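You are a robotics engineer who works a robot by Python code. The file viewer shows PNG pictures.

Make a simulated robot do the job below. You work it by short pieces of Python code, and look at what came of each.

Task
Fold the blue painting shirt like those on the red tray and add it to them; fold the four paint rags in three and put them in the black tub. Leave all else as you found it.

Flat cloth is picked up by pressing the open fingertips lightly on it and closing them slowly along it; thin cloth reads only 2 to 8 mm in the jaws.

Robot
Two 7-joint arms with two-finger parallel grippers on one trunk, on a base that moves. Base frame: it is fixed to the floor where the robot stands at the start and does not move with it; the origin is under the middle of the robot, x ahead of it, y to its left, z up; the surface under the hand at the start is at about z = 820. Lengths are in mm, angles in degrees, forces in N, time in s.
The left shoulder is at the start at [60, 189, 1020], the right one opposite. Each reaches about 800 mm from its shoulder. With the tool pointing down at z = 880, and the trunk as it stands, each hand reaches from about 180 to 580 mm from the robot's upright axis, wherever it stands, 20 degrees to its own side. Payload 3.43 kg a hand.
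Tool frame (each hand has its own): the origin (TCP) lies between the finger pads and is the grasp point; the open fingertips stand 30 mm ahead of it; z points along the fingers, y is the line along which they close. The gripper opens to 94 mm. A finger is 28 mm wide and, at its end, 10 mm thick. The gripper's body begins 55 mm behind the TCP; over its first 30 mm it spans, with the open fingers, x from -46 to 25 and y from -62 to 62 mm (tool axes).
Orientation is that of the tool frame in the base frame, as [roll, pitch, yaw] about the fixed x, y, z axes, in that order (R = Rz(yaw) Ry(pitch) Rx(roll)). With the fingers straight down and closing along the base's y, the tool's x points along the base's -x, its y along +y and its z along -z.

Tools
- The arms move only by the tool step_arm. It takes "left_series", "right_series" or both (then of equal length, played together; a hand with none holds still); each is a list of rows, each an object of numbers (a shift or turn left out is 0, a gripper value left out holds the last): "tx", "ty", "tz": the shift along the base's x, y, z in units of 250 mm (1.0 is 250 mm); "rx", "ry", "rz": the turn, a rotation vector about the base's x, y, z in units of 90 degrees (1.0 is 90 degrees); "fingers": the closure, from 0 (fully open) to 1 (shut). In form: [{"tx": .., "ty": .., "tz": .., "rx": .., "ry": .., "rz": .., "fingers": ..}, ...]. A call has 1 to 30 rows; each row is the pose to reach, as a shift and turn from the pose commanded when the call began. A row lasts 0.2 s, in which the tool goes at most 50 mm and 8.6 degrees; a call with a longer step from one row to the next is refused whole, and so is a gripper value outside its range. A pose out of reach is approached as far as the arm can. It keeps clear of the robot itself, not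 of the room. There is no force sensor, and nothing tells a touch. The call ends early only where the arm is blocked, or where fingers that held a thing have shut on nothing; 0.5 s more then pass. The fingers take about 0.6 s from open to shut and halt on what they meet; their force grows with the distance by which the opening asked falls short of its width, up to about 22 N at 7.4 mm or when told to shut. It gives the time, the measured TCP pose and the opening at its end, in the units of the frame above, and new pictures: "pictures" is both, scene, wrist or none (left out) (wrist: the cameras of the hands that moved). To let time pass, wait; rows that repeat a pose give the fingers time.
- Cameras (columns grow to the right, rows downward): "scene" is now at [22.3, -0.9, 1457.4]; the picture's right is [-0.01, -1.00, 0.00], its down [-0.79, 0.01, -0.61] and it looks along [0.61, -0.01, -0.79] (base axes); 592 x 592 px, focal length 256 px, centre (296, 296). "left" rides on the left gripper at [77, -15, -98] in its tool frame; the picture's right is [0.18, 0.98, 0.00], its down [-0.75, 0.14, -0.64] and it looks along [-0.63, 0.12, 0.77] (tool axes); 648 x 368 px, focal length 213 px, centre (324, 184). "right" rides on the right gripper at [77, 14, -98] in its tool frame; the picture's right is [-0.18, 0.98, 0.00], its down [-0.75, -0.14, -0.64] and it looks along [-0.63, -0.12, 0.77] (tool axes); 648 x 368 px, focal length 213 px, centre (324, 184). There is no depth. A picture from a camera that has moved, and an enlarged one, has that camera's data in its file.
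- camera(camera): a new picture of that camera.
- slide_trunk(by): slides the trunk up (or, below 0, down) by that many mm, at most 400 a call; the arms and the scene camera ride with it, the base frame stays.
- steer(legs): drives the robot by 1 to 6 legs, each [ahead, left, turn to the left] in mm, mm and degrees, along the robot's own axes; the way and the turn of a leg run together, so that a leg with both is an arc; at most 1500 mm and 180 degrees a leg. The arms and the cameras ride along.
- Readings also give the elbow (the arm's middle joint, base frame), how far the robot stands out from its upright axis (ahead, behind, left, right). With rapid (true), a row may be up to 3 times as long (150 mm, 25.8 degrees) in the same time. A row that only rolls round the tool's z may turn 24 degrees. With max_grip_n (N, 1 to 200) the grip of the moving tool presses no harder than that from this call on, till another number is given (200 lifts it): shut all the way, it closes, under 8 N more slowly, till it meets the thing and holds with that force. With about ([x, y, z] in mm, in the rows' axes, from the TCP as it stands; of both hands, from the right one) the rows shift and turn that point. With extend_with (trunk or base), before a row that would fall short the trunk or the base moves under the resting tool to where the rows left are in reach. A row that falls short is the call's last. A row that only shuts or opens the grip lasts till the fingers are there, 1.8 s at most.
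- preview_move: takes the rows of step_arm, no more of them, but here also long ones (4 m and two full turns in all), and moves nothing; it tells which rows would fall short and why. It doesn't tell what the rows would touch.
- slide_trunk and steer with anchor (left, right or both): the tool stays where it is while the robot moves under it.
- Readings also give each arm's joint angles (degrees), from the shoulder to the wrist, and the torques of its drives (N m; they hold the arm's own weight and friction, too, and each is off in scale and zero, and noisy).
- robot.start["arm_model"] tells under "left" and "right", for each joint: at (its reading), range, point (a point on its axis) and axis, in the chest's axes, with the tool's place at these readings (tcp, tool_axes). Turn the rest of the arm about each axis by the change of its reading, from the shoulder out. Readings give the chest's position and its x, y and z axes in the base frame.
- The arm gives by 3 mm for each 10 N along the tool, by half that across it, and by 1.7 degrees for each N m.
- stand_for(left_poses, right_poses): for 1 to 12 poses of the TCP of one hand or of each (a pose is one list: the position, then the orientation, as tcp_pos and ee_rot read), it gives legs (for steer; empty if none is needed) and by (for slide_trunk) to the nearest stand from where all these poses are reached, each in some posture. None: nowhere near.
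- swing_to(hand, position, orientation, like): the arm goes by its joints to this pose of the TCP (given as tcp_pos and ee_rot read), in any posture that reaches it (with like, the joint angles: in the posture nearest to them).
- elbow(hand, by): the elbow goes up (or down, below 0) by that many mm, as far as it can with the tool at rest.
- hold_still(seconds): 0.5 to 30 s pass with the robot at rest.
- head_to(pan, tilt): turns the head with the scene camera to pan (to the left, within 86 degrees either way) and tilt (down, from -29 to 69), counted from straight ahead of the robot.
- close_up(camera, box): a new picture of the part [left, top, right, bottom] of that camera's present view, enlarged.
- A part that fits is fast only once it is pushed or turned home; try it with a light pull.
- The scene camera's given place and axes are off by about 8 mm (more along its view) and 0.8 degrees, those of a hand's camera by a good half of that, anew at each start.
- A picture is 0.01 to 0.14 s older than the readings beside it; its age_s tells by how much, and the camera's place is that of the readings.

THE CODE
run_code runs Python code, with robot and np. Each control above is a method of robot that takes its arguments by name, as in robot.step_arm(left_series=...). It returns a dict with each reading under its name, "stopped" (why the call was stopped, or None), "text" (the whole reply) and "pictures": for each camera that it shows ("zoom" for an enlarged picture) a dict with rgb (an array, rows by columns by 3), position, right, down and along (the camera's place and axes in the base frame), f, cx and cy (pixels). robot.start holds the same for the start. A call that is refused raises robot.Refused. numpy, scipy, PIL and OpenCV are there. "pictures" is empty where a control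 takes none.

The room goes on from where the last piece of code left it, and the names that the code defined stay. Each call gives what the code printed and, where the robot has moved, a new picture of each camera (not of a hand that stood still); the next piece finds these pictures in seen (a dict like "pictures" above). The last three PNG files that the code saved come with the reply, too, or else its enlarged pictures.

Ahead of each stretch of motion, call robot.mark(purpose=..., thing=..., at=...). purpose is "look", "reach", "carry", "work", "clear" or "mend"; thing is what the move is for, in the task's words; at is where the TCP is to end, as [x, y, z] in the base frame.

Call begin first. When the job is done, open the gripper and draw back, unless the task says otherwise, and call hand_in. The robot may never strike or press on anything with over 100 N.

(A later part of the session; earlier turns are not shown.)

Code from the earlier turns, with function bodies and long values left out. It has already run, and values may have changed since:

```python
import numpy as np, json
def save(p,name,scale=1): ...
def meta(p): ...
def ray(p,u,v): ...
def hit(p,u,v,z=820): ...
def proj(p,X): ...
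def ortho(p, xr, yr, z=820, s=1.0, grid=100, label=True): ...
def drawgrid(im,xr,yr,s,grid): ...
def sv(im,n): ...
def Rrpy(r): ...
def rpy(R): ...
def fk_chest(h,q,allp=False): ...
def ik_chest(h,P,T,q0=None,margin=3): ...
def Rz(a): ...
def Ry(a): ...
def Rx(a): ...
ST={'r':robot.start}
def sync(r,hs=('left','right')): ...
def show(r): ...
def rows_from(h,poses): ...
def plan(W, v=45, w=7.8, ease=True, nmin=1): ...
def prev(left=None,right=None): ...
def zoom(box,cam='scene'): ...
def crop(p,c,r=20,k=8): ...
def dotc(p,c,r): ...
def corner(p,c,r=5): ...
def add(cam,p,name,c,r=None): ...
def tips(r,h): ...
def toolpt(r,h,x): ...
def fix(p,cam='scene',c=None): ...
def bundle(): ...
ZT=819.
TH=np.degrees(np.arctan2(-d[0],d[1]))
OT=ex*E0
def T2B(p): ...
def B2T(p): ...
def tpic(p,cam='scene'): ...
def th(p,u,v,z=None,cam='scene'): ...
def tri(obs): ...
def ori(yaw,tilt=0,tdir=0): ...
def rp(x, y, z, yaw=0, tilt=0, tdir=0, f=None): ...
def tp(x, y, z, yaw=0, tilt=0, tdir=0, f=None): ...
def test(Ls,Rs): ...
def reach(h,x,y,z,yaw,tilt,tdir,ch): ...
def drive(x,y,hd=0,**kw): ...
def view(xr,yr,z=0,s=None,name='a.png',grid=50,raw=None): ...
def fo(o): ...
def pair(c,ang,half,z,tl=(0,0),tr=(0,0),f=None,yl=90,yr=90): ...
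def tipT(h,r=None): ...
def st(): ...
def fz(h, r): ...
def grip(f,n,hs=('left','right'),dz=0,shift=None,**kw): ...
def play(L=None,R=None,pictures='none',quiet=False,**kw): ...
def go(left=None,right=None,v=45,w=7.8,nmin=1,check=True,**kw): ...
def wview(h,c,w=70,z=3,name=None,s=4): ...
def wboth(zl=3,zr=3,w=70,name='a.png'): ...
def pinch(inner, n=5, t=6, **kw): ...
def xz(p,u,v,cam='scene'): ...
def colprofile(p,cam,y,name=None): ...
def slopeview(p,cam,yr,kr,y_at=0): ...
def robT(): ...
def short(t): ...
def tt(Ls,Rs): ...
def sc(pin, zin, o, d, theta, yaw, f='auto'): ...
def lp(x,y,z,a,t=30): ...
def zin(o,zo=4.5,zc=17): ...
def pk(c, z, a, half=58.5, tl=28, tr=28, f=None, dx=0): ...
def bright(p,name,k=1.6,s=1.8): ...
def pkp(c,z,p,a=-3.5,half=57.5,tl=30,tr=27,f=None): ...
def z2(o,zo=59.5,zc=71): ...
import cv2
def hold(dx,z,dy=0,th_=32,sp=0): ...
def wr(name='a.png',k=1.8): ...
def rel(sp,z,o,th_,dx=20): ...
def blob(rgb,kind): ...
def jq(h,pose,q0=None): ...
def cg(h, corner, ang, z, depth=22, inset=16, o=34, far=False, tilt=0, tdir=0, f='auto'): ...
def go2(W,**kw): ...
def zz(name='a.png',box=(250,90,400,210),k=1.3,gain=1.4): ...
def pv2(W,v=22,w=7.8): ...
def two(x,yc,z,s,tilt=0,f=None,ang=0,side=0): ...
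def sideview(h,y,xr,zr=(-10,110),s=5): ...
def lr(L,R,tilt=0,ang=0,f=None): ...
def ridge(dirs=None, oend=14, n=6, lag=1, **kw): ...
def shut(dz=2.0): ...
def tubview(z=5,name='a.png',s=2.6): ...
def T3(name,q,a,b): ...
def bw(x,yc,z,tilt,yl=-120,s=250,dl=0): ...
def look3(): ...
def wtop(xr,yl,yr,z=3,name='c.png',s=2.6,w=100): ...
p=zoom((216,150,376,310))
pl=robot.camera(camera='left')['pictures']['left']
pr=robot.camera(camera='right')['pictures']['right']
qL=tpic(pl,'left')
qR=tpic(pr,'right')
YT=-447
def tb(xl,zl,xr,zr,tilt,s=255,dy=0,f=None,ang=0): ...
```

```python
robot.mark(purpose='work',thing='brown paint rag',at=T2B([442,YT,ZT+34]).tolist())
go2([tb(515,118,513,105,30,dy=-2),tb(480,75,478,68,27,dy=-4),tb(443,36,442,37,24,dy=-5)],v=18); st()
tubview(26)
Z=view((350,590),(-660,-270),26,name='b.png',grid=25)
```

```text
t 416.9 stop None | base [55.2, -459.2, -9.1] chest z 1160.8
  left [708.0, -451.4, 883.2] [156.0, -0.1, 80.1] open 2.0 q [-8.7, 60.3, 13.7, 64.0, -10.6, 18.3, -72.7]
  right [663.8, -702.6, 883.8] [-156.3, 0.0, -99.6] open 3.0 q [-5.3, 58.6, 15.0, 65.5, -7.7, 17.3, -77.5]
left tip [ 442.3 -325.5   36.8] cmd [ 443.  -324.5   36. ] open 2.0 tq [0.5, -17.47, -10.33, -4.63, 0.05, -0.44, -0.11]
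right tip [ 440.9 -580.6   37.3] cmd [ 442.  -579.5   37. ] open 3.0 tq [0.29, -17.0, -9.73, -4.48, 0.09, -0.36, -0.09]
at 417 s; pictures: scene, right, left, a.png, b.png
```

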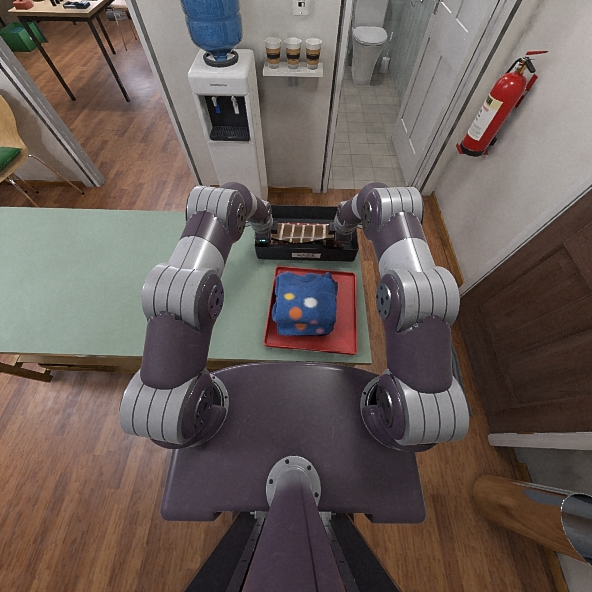

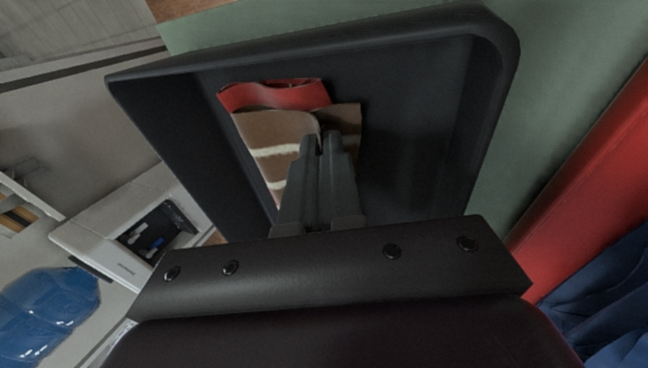

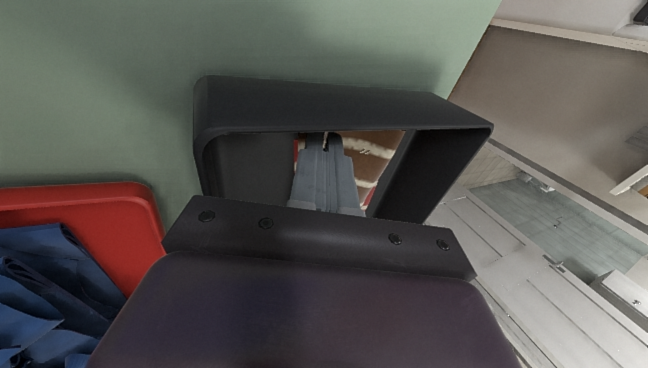

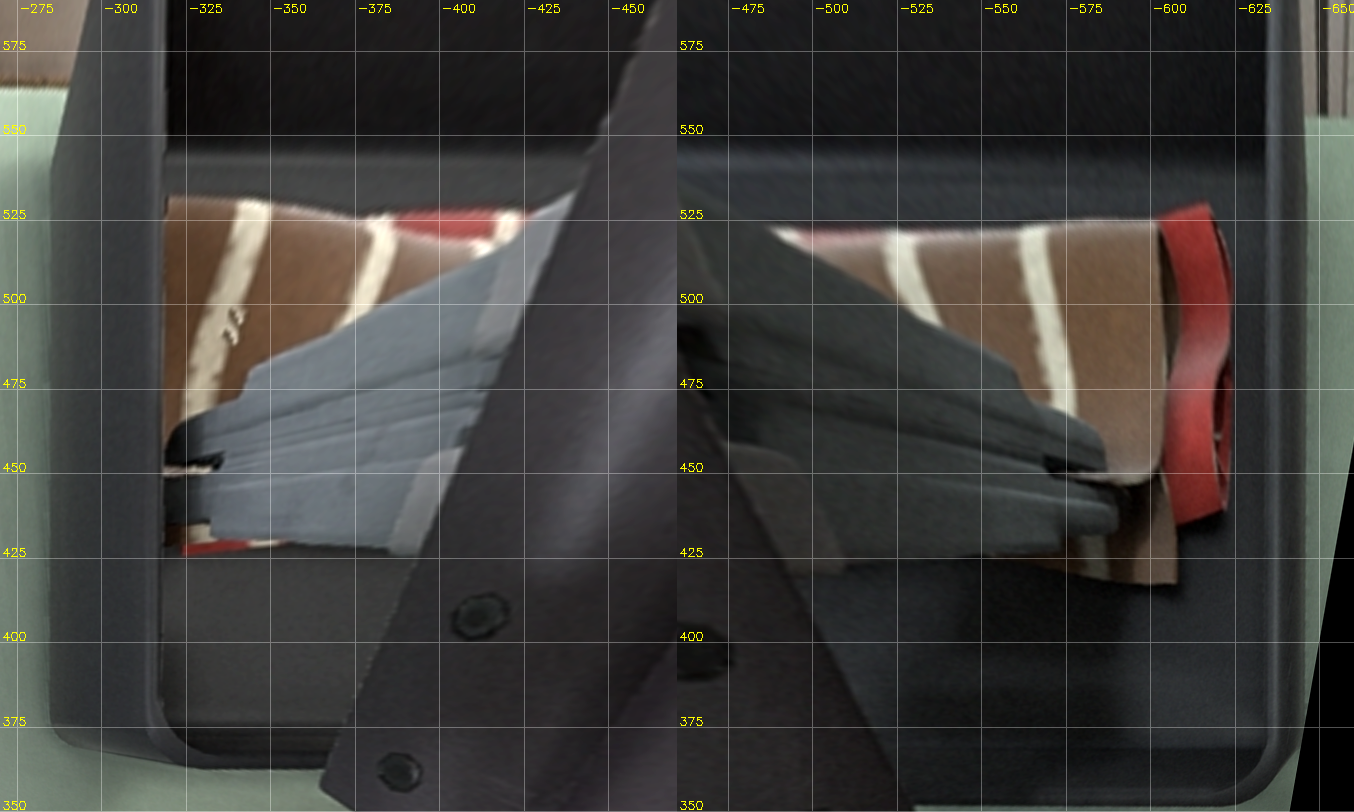

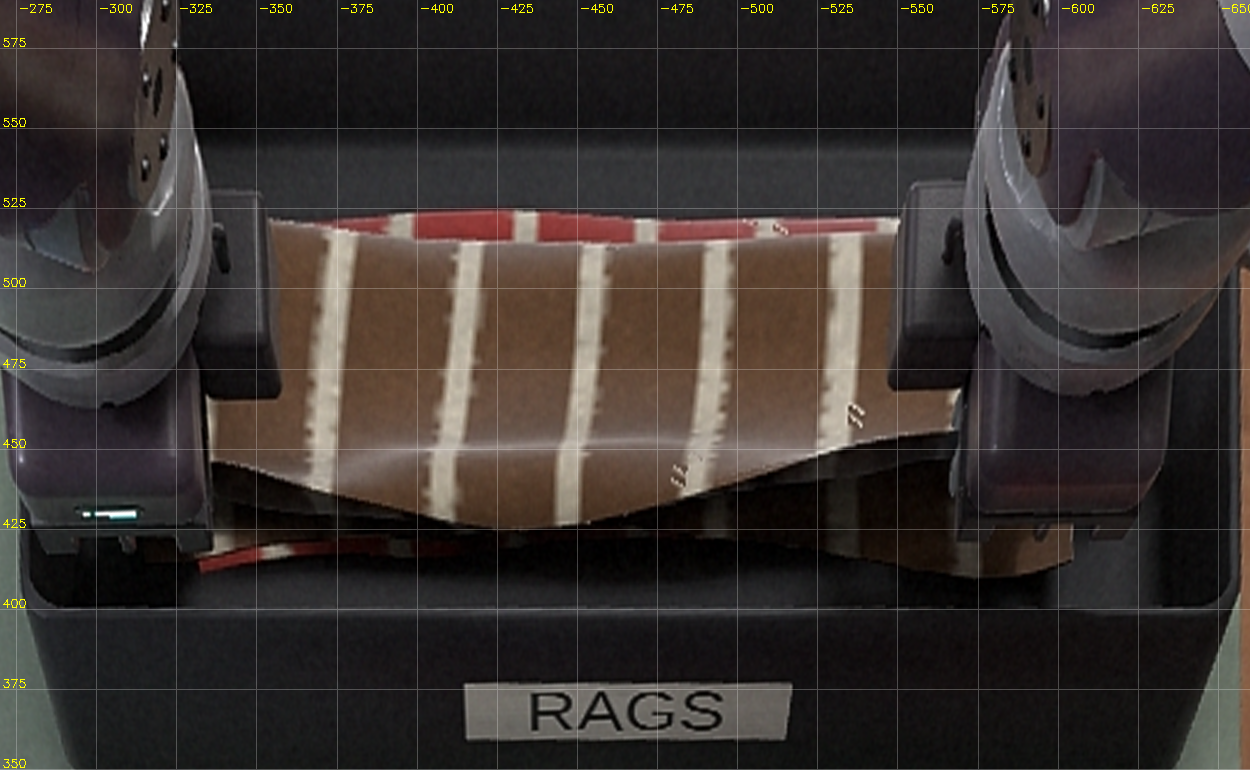

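```python
robot.mark(purpose='clear',thing='brown paint rag',at=T2B([420,YT,ZT+140]).tolist())
go2([tb(438,35,437,37,22,dy=-5,f=fo(20)),tb(422,35,421,38,19,dy=-5,f=fo(20))],v=8,quiet=True)
go2([tb(418,66,417,68,19,dy=-5,f=fo(24)),tb(430,145,430,145,20,262,dy=-5,f=fo(30))],v=35); st()
tubview(26)
Z=view((350,590),(-660,-270),26,name='b.png',grid=25,raw='c.png')
```

```text
t 419.6 stop None | base [55.2, -459.2, -9.1] chest z 1160.7
  left [698.0, -445.9, 993.1] [160.0, -0.1, 80.1] open 29.0 q [-8.2, 48.2, 9.8, 68.8, -4.8, 33.3, -78.9]
  right [654.1, -704.7, 993.1] [-160.1, 0.2, -99.5] open 29.0 q [-4.7, 46.7, 11.0, 70.0, -2.8, 32.3, -82.9]
left tip [ 429.6 -321.8  145.9] cmd [ 430. -321.  145.] open 29.0 tq [0.28, -17.19, -10.47, -5.11, -0.04, -0.42, -0.06]
right tip [ 429.9 -584.2  145.9] cmd [ 430. -583.  145.] open 29.0 tq [0.21, -16.43, -9.55, -4.81, -0.02, -0.46, -0.03]
at 420 s; pictures: scene, right, left, a.png, b.png, c.png
```

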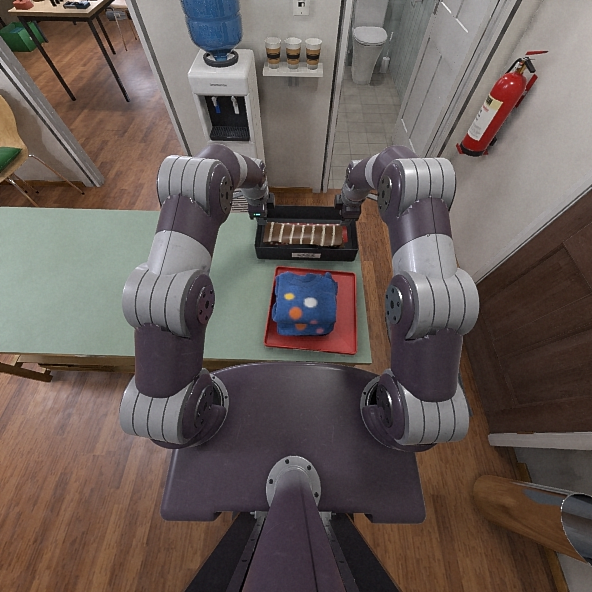

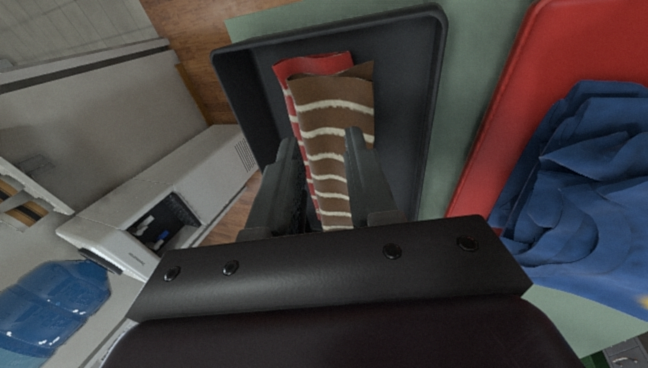

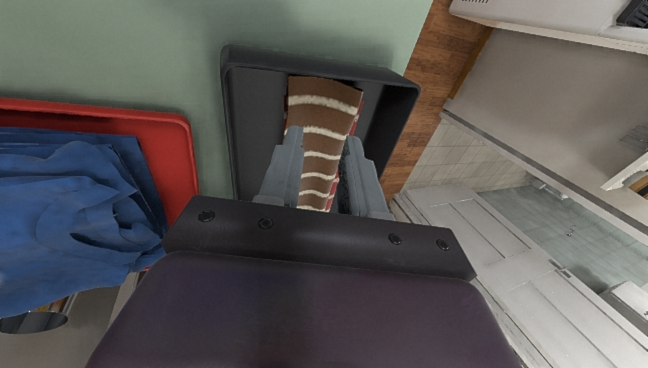

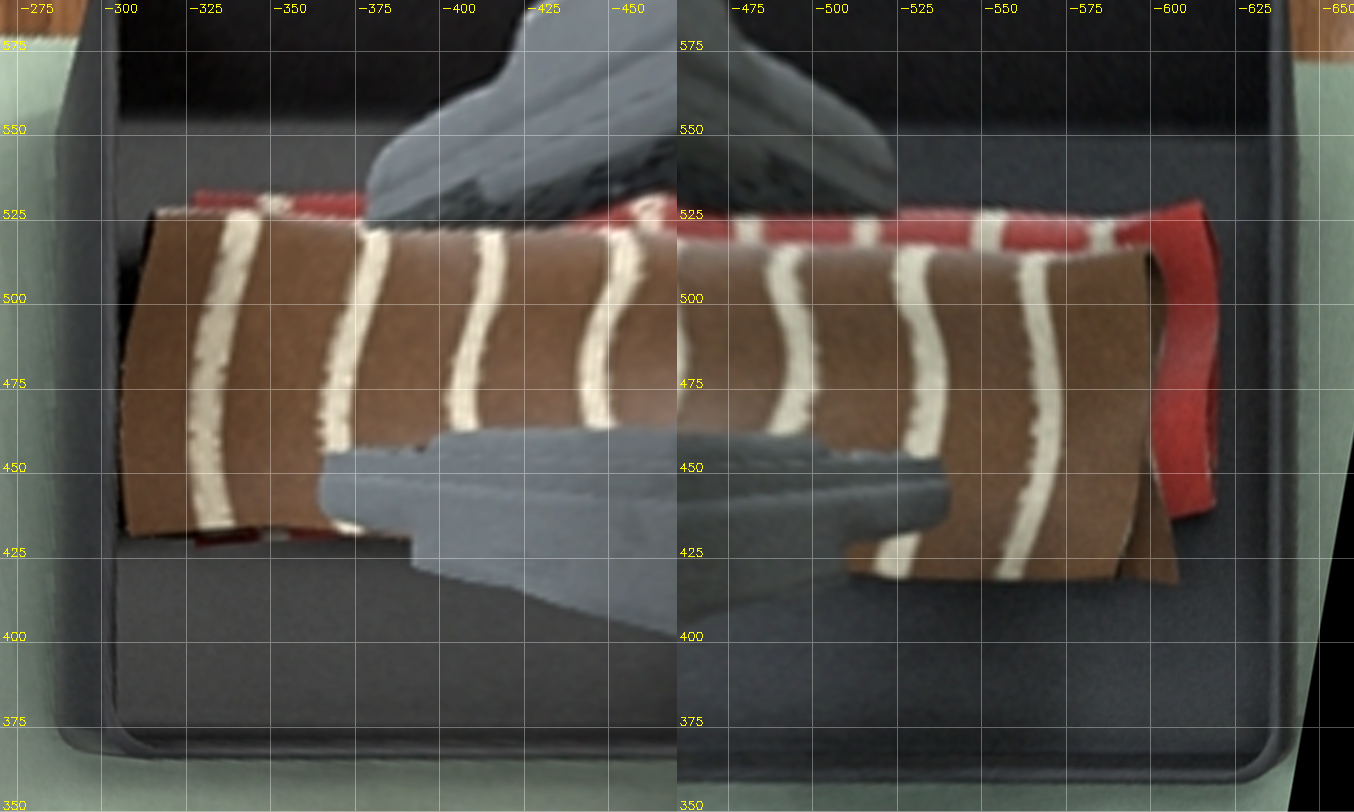

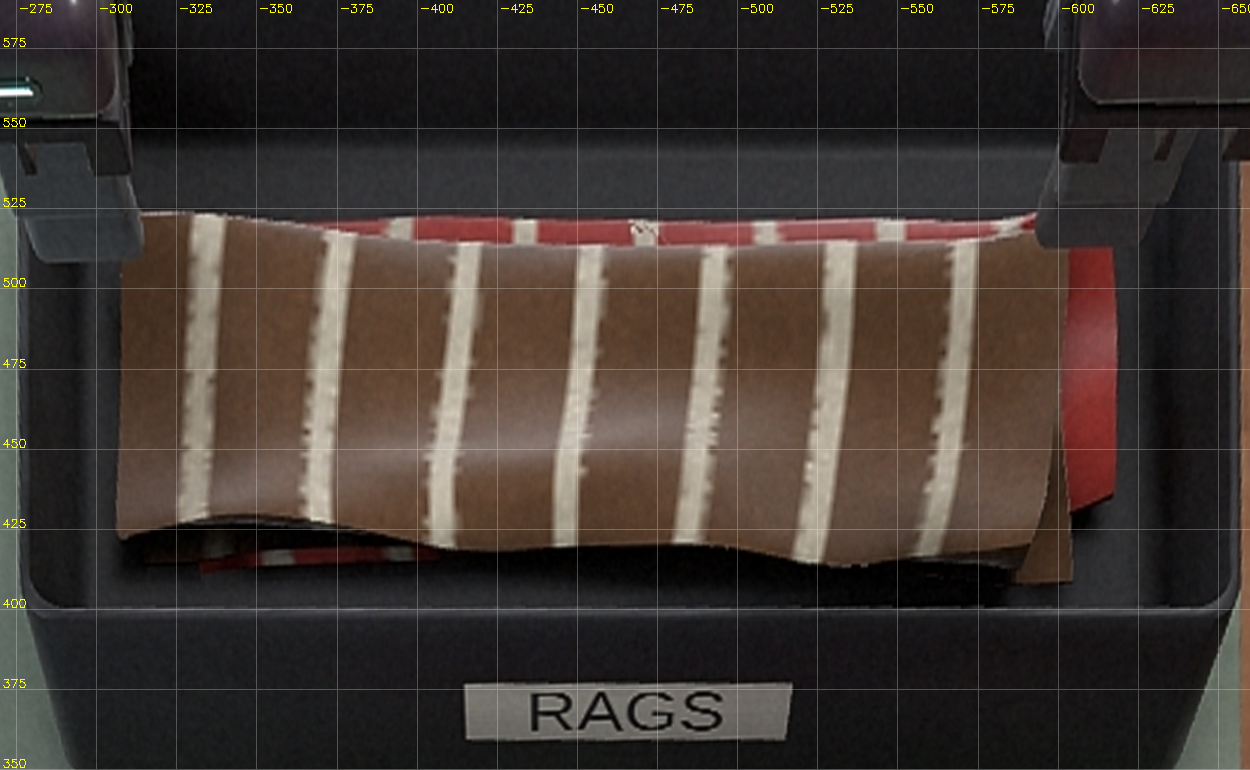

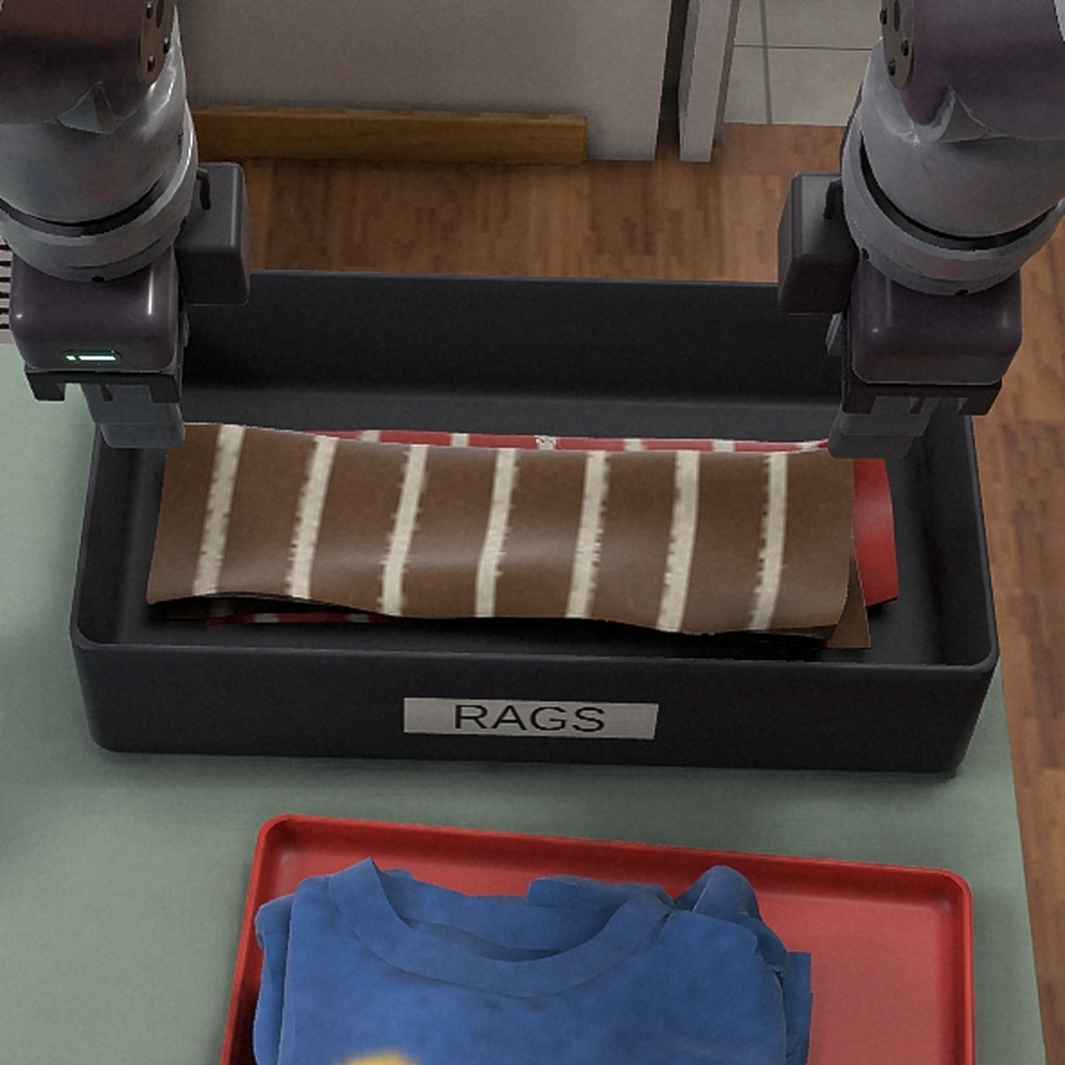

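```python
print(robT(), TH, OT)
```

```text
[-212.83680321 -442.84245197    0.48406577] -9.708084721930343 [338.96475623 -57.98953517  -0.        ]
at 420 s; pictures: none, as the robot has not moved
```

```python
p=robot.camera(camera='scene')['pictures']['scene']; save(p,'a.png',1.8); st(); print(ST['r']['text'])
```

```text
left tip [ 429.6 -321.8  145.9] cmd [ 430. -321.  145.] open 29.0 tq [0.28, -17.19, -10.47, -5.11, -0.04, -0.42, -0.06]
right tip [ 429.9 -584.2  145.9] cmd [ 430. -583.  145.] open 29.0 tq [0.21, -16.43, -9.55, -4.81, -0.02, -0.46, -0.03]
time_s: 419.6
left_tcp_pos: [698.0, -445.9, 993.1]
left_ee_rot: [160.0, -0.1, 80.1]
left_opening: 29.0
left_joint angles: [-8.2, 48.2, 9.8, 68.8, -4.8, 33.3, -78.9]
left_joint torques: [0.28, -17.19, -10.47, -5.11, -0.04, -0.42, -0.06]
left_elbow: [399.0, -362.1, 1322.0]
right_tcp_pos: [654.1, -704.7, 993.1]
right_ee_rot: [-160.1, 0.2, -99.5]
right_opening: 29.0
right_joint angles: [-4.7, 46.7, 11.0, 70.0, -2.8, 32.3, -82.9]
right_joint torques: [0.21, -16.43, -9.55, -4.81, -0.02, -0.46, -0.03]
right_elbow: [347.0, -675.0, 1326.0]
left joints allow a turn about the tool's z of: [90.0, -250.0]
right joints allow a turn about the tool's z of: [250.0, -90.0]
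trunk travel left (down, up): [-733.0, 257.0]
robot x, y, heading: [55.2, -459.2, -9.1]
stands out: [670.0, 250.0, 260.0, 260.0]
chest position: [54.5, -458.6, 1160.7]
chest axes: [[0.9871, -0.1603, -0.0029], [0.1603, 0.9871, 0.0001], [0.0028, -0.0006, 1.0]]
head pan, tilt: [-0.1, 60.0]
at 420 s; pictures: a.png
```

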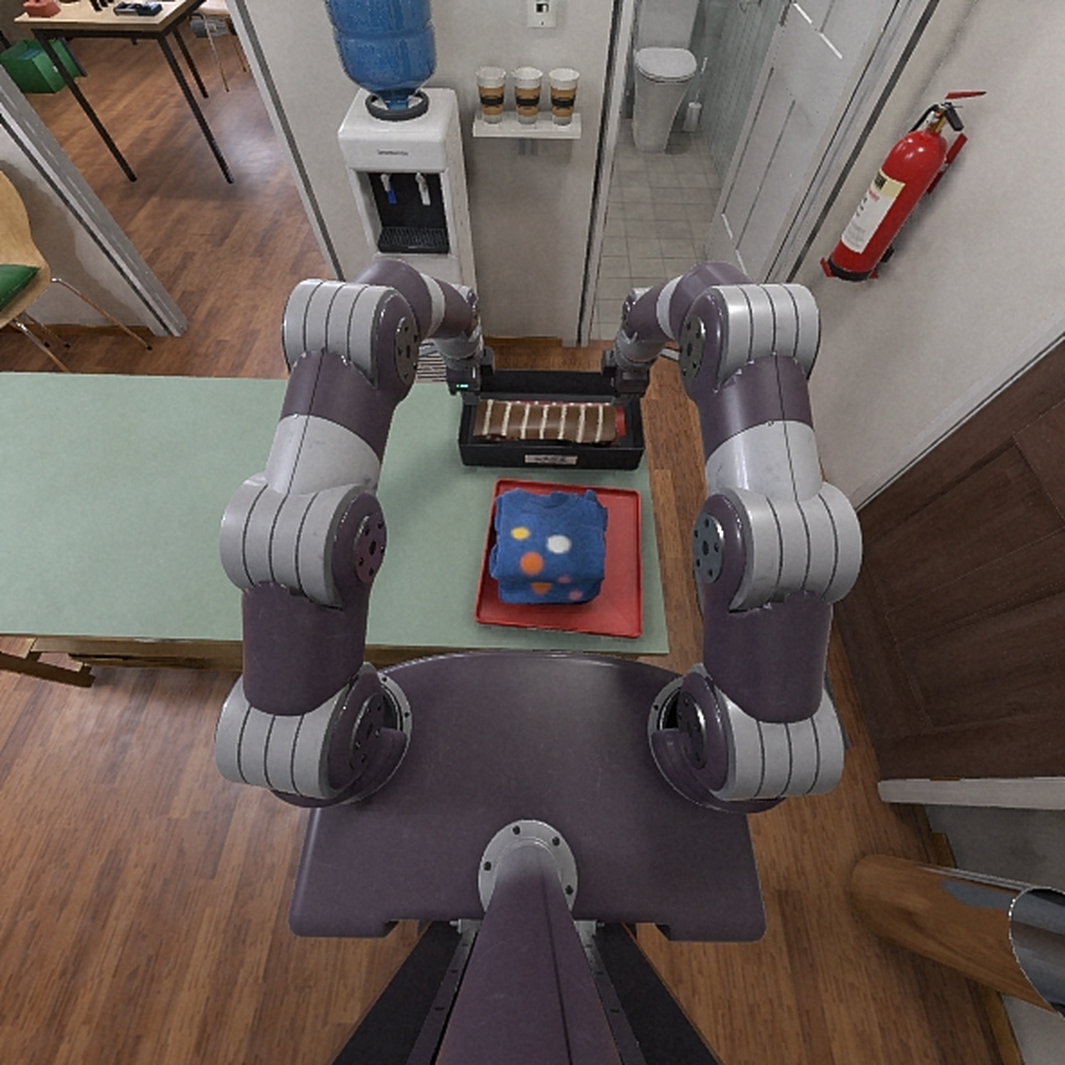

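```python
save(robot.start['pictures']['scene'],'a.png',1.8)
import os,glob
print([ (f,os.path.getmtime(f)) for f in sorted(glob.glob('*.png'),key=os.path.getmtime)][-20:])
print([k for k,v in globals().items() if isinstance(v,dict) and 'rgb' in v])
```

```text
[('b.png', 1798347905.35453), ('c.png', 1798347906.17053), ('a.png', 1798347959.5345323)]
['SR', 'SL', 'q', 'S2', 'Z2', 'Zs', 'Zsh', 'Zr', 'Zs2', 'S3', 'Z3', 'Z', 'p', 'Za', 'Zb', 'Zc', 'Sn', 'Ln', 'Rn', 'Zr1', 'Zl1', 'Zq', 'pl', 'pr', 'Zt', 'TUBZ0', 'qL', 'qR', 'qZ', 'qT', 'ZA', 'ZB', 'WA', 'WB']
at 420 s; pictures: a.png
```

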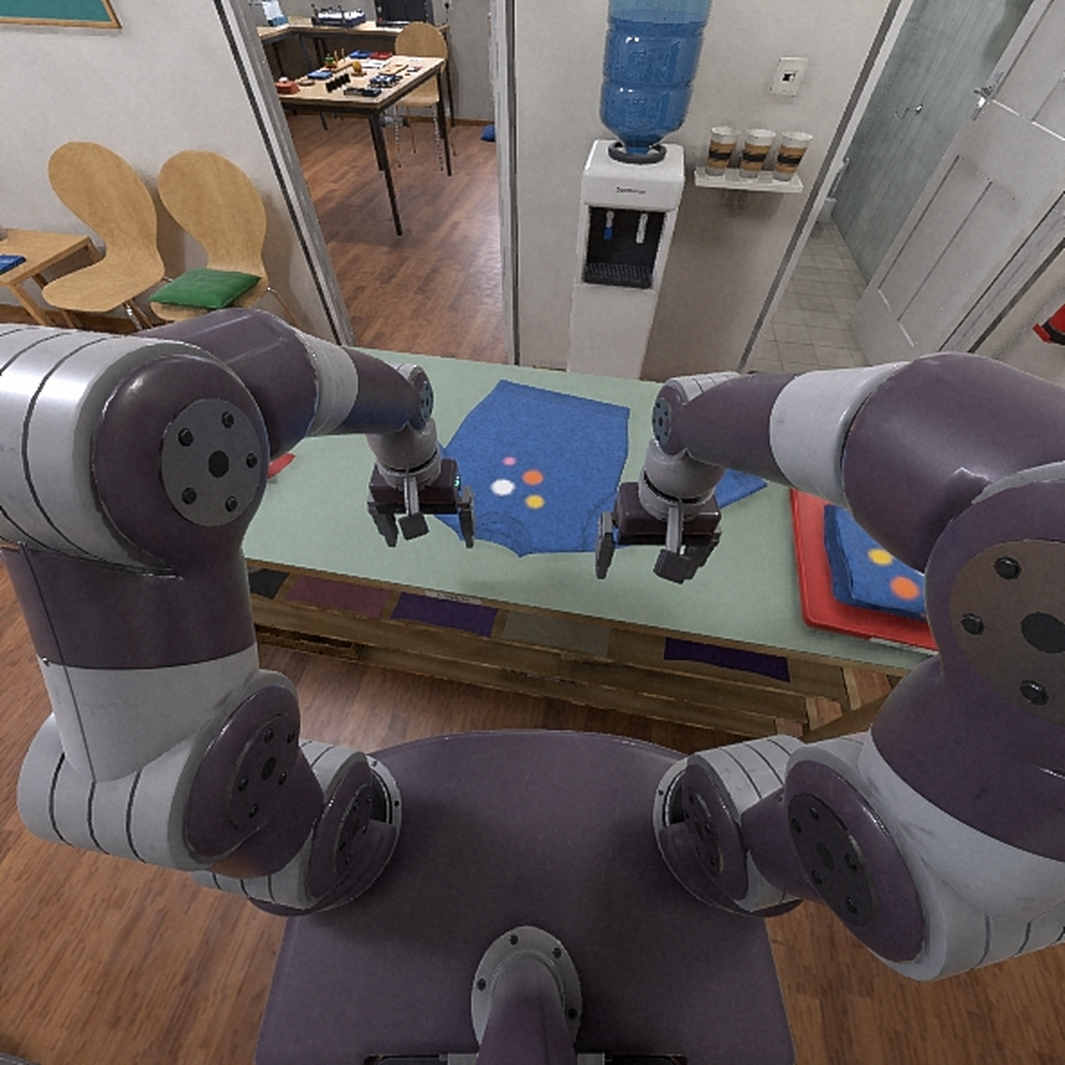

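```python
for n in ['SR','SL','S2','S3','Sn','Zr','Z2','Z3','Za','Zb','Zc','Zq','Zt','ZA','ZB']:
    p=globals()[n]; print(n,p['rgb'].shape,np.round(B2T(p['position'])),round(p['f']))
A=[cv2.resize(globals()[n]['rgb'],(800,800)) for n in ['SL','S3']]
sv(np.hstack(A),'a.png')
A=[cv2.resize(globals()[n]['rgb'],(800,800)) for n in ['S2','Sn']]
sv(np.hstack(A),'b.png')
```

```text
SR (592, 592, 3) [-329.  -61. 1468.] 256
SL (592, 592, 3) [-351.   62. 1468.] 256
S2 (592, 592, 3) [-322.  -12. 1591.] 256
S3 (592, 592, 3) [-244.  104. 1707.] 256
Sn (592, 592, 3) [-185.  104. 1572.] 256
Zr (592, 592, 3) [-322.  -12. 1591.] 892
Z2 (592, 592, 3) [-322.  -12. 1591.] 843
Z3 (592, 592, 3) [-244.  104. 1707.] 536
Za (592, 592, 3) [-241.  105. 1676.] 1517
Zb (368, 648, 3) [  23. -267. 1146.] 559
Zc (368, 648, 3) [  61.  469. 1147.] 435
Zq (592, 592, 3) [-205. -431. 1576.] 985
Zt (592, 592, 3) [-204. -431. 1575.] 1161
ZA (592, 592, 3) [-192.  645. 1585.] 3792
ZB (592, 592, 3) [-192.  645. 1585.] 3792
at 420 s; pictures: a.png, b.png
```

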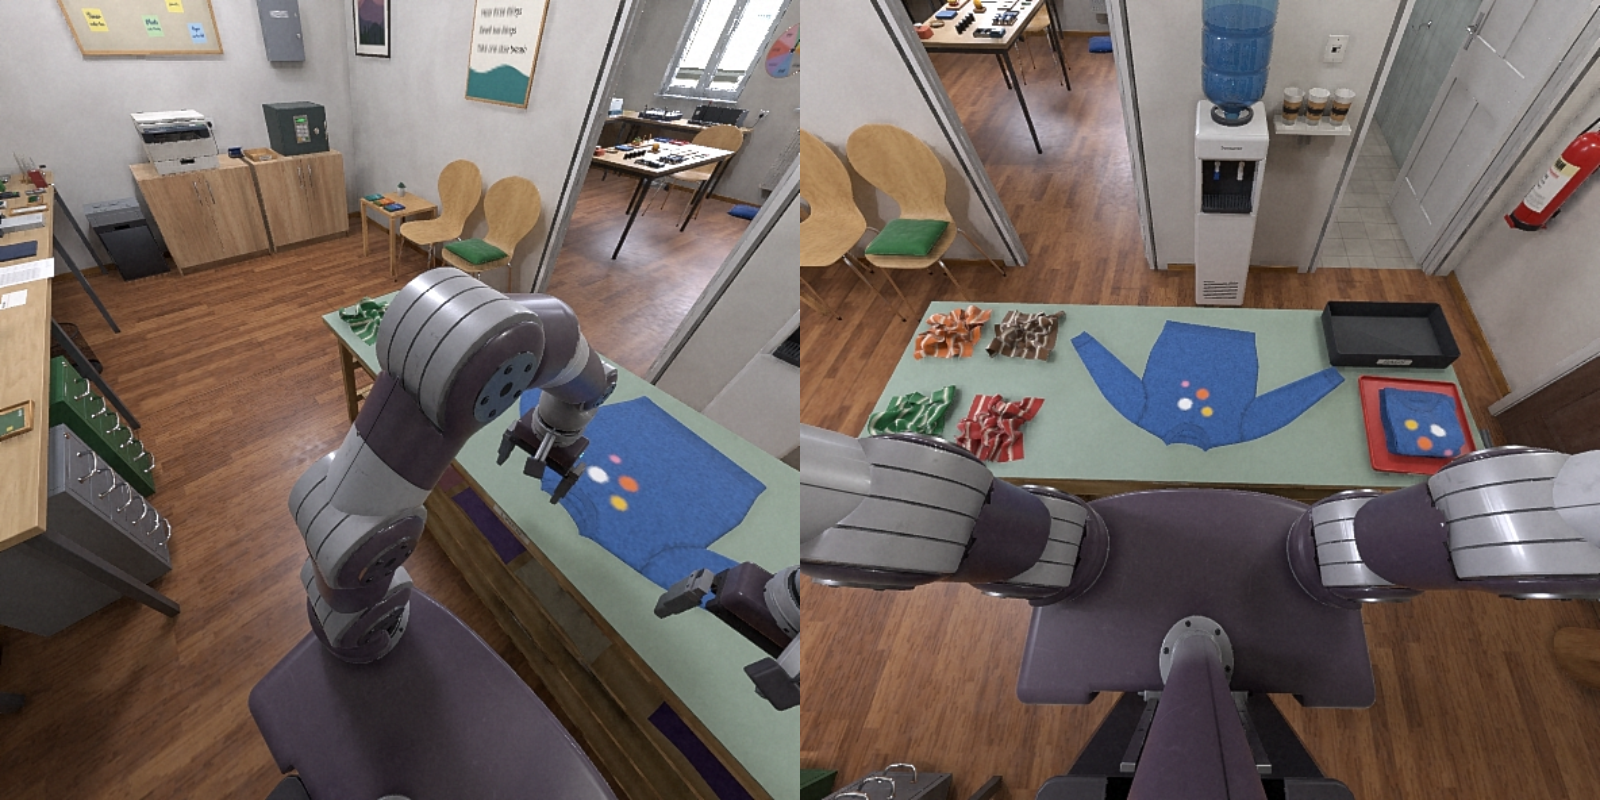

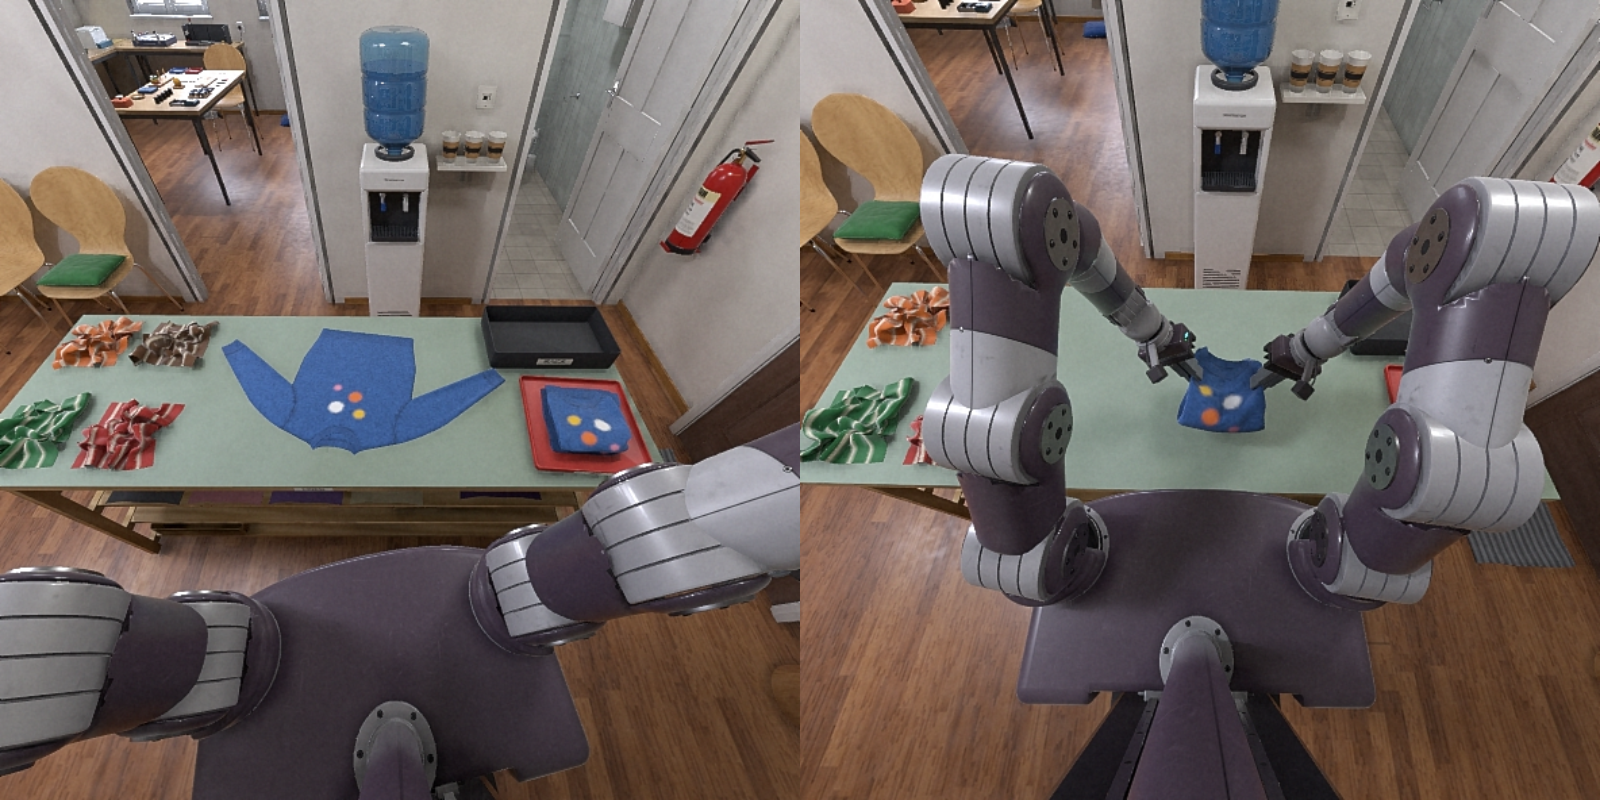

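```python
robot.mark(purpose='reach',thing='green paint rag',at=T2B([60,905,ZT+40]).tolist())
r=drive(-222,885)
Z=view((0,600),(740,1080),z=5,name='a.png',raw='b.png')
```

```text
t 426.1 stop None | base [249.4, 860.9, -8.2] chest z 1161.0
  left [897.7, 883.4, 992.7] [160.0, 0.0, 81.0] open 29.0 q [-8.2, 48.2, 9.8, 68.8, -4.8, 33.3, -78.9]
  right [857.1, 624.9, 993.2] [-160.1, 0.1, -98.6] open 29.0 q [-4.8, 46.6, 11.1, 70.2, -3.0, 32.2, -82.7]
table pose [-238.7  891.5    1.4]
at 426 s; pictures: scene, right, left, a.png, b.png
```

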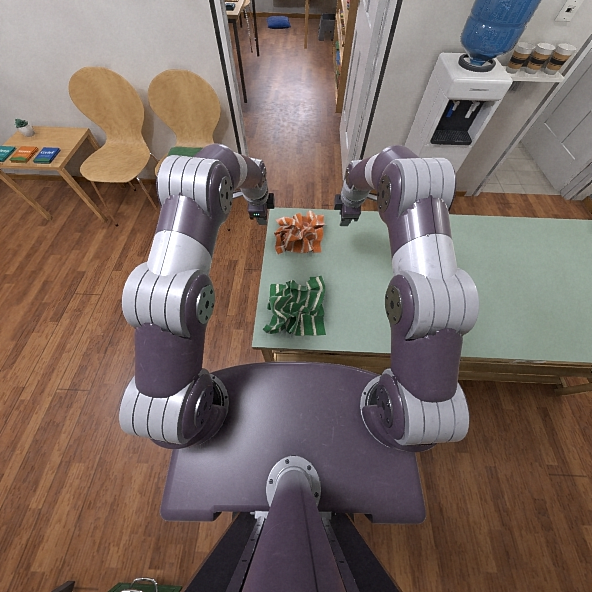

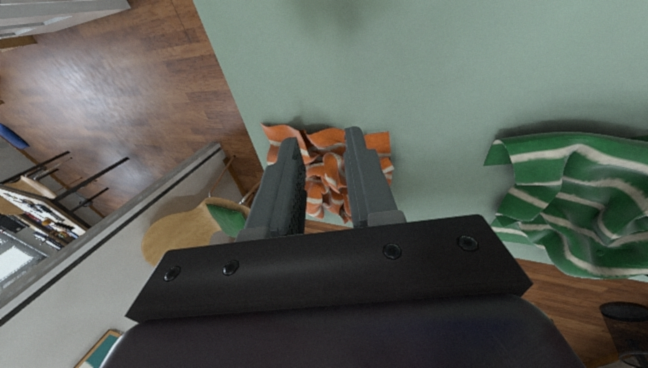

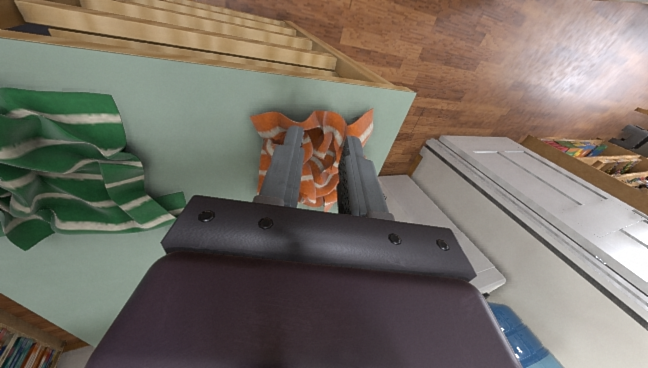

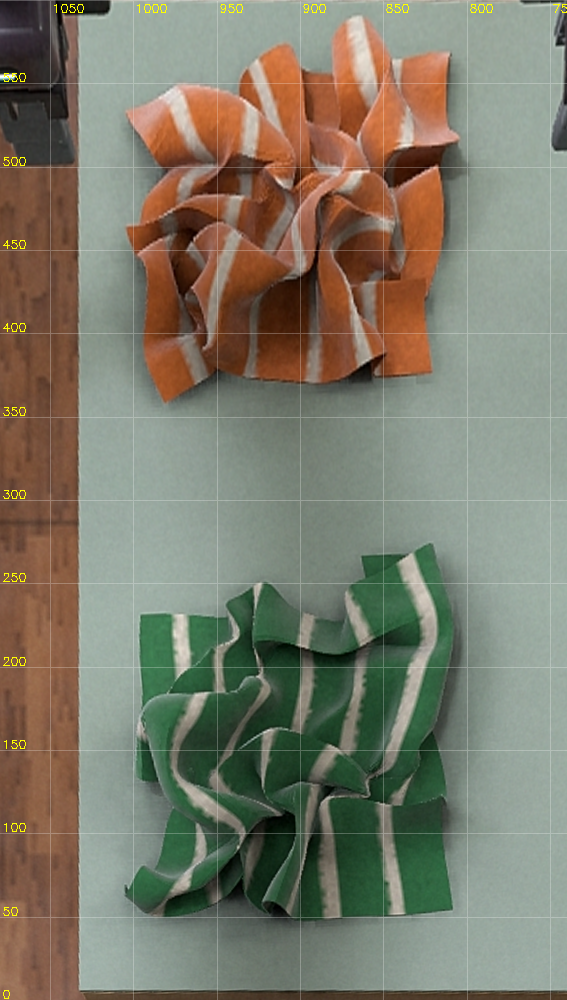

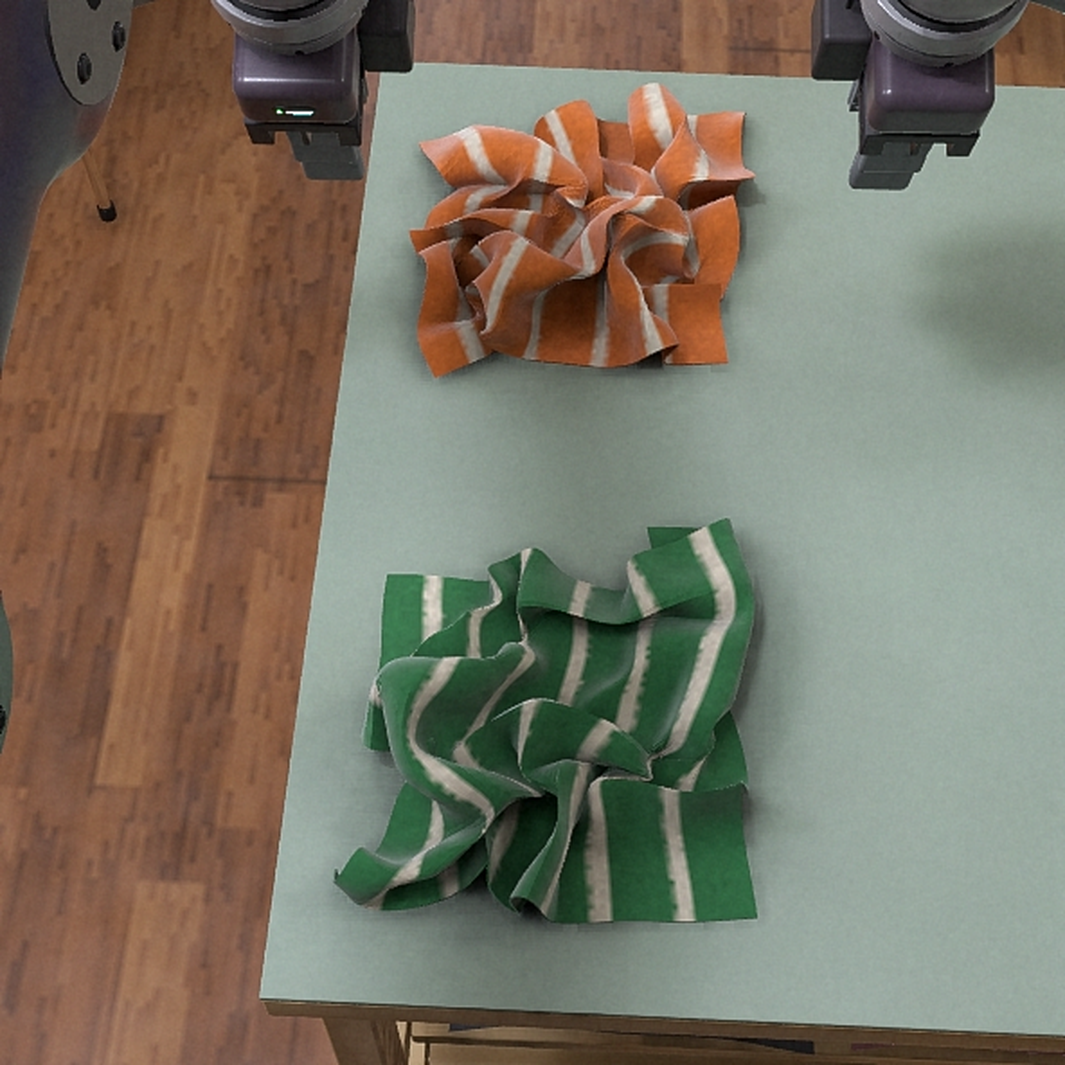

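```python
Zg=view((30,140),(900,1020),z=15,name=None,raw='a.png'); qZ=tpic(Zg)
pl=zoom((0,60,200,270),'left'); save(pl,'b.png',2.2)
pr=zoom((470,110,648,290),'right'); save(pr,'c.png',2.2)
print(tpic(pl,'left')['position'],tpic(pr,'right')['position'])
```

```text
[ 343.84214718 1099.71631153 1086.13468092] [ 352.8141497   685.90260079 1073.76347626]
at 426 s; pictures: a.png, b.png, c.png
```

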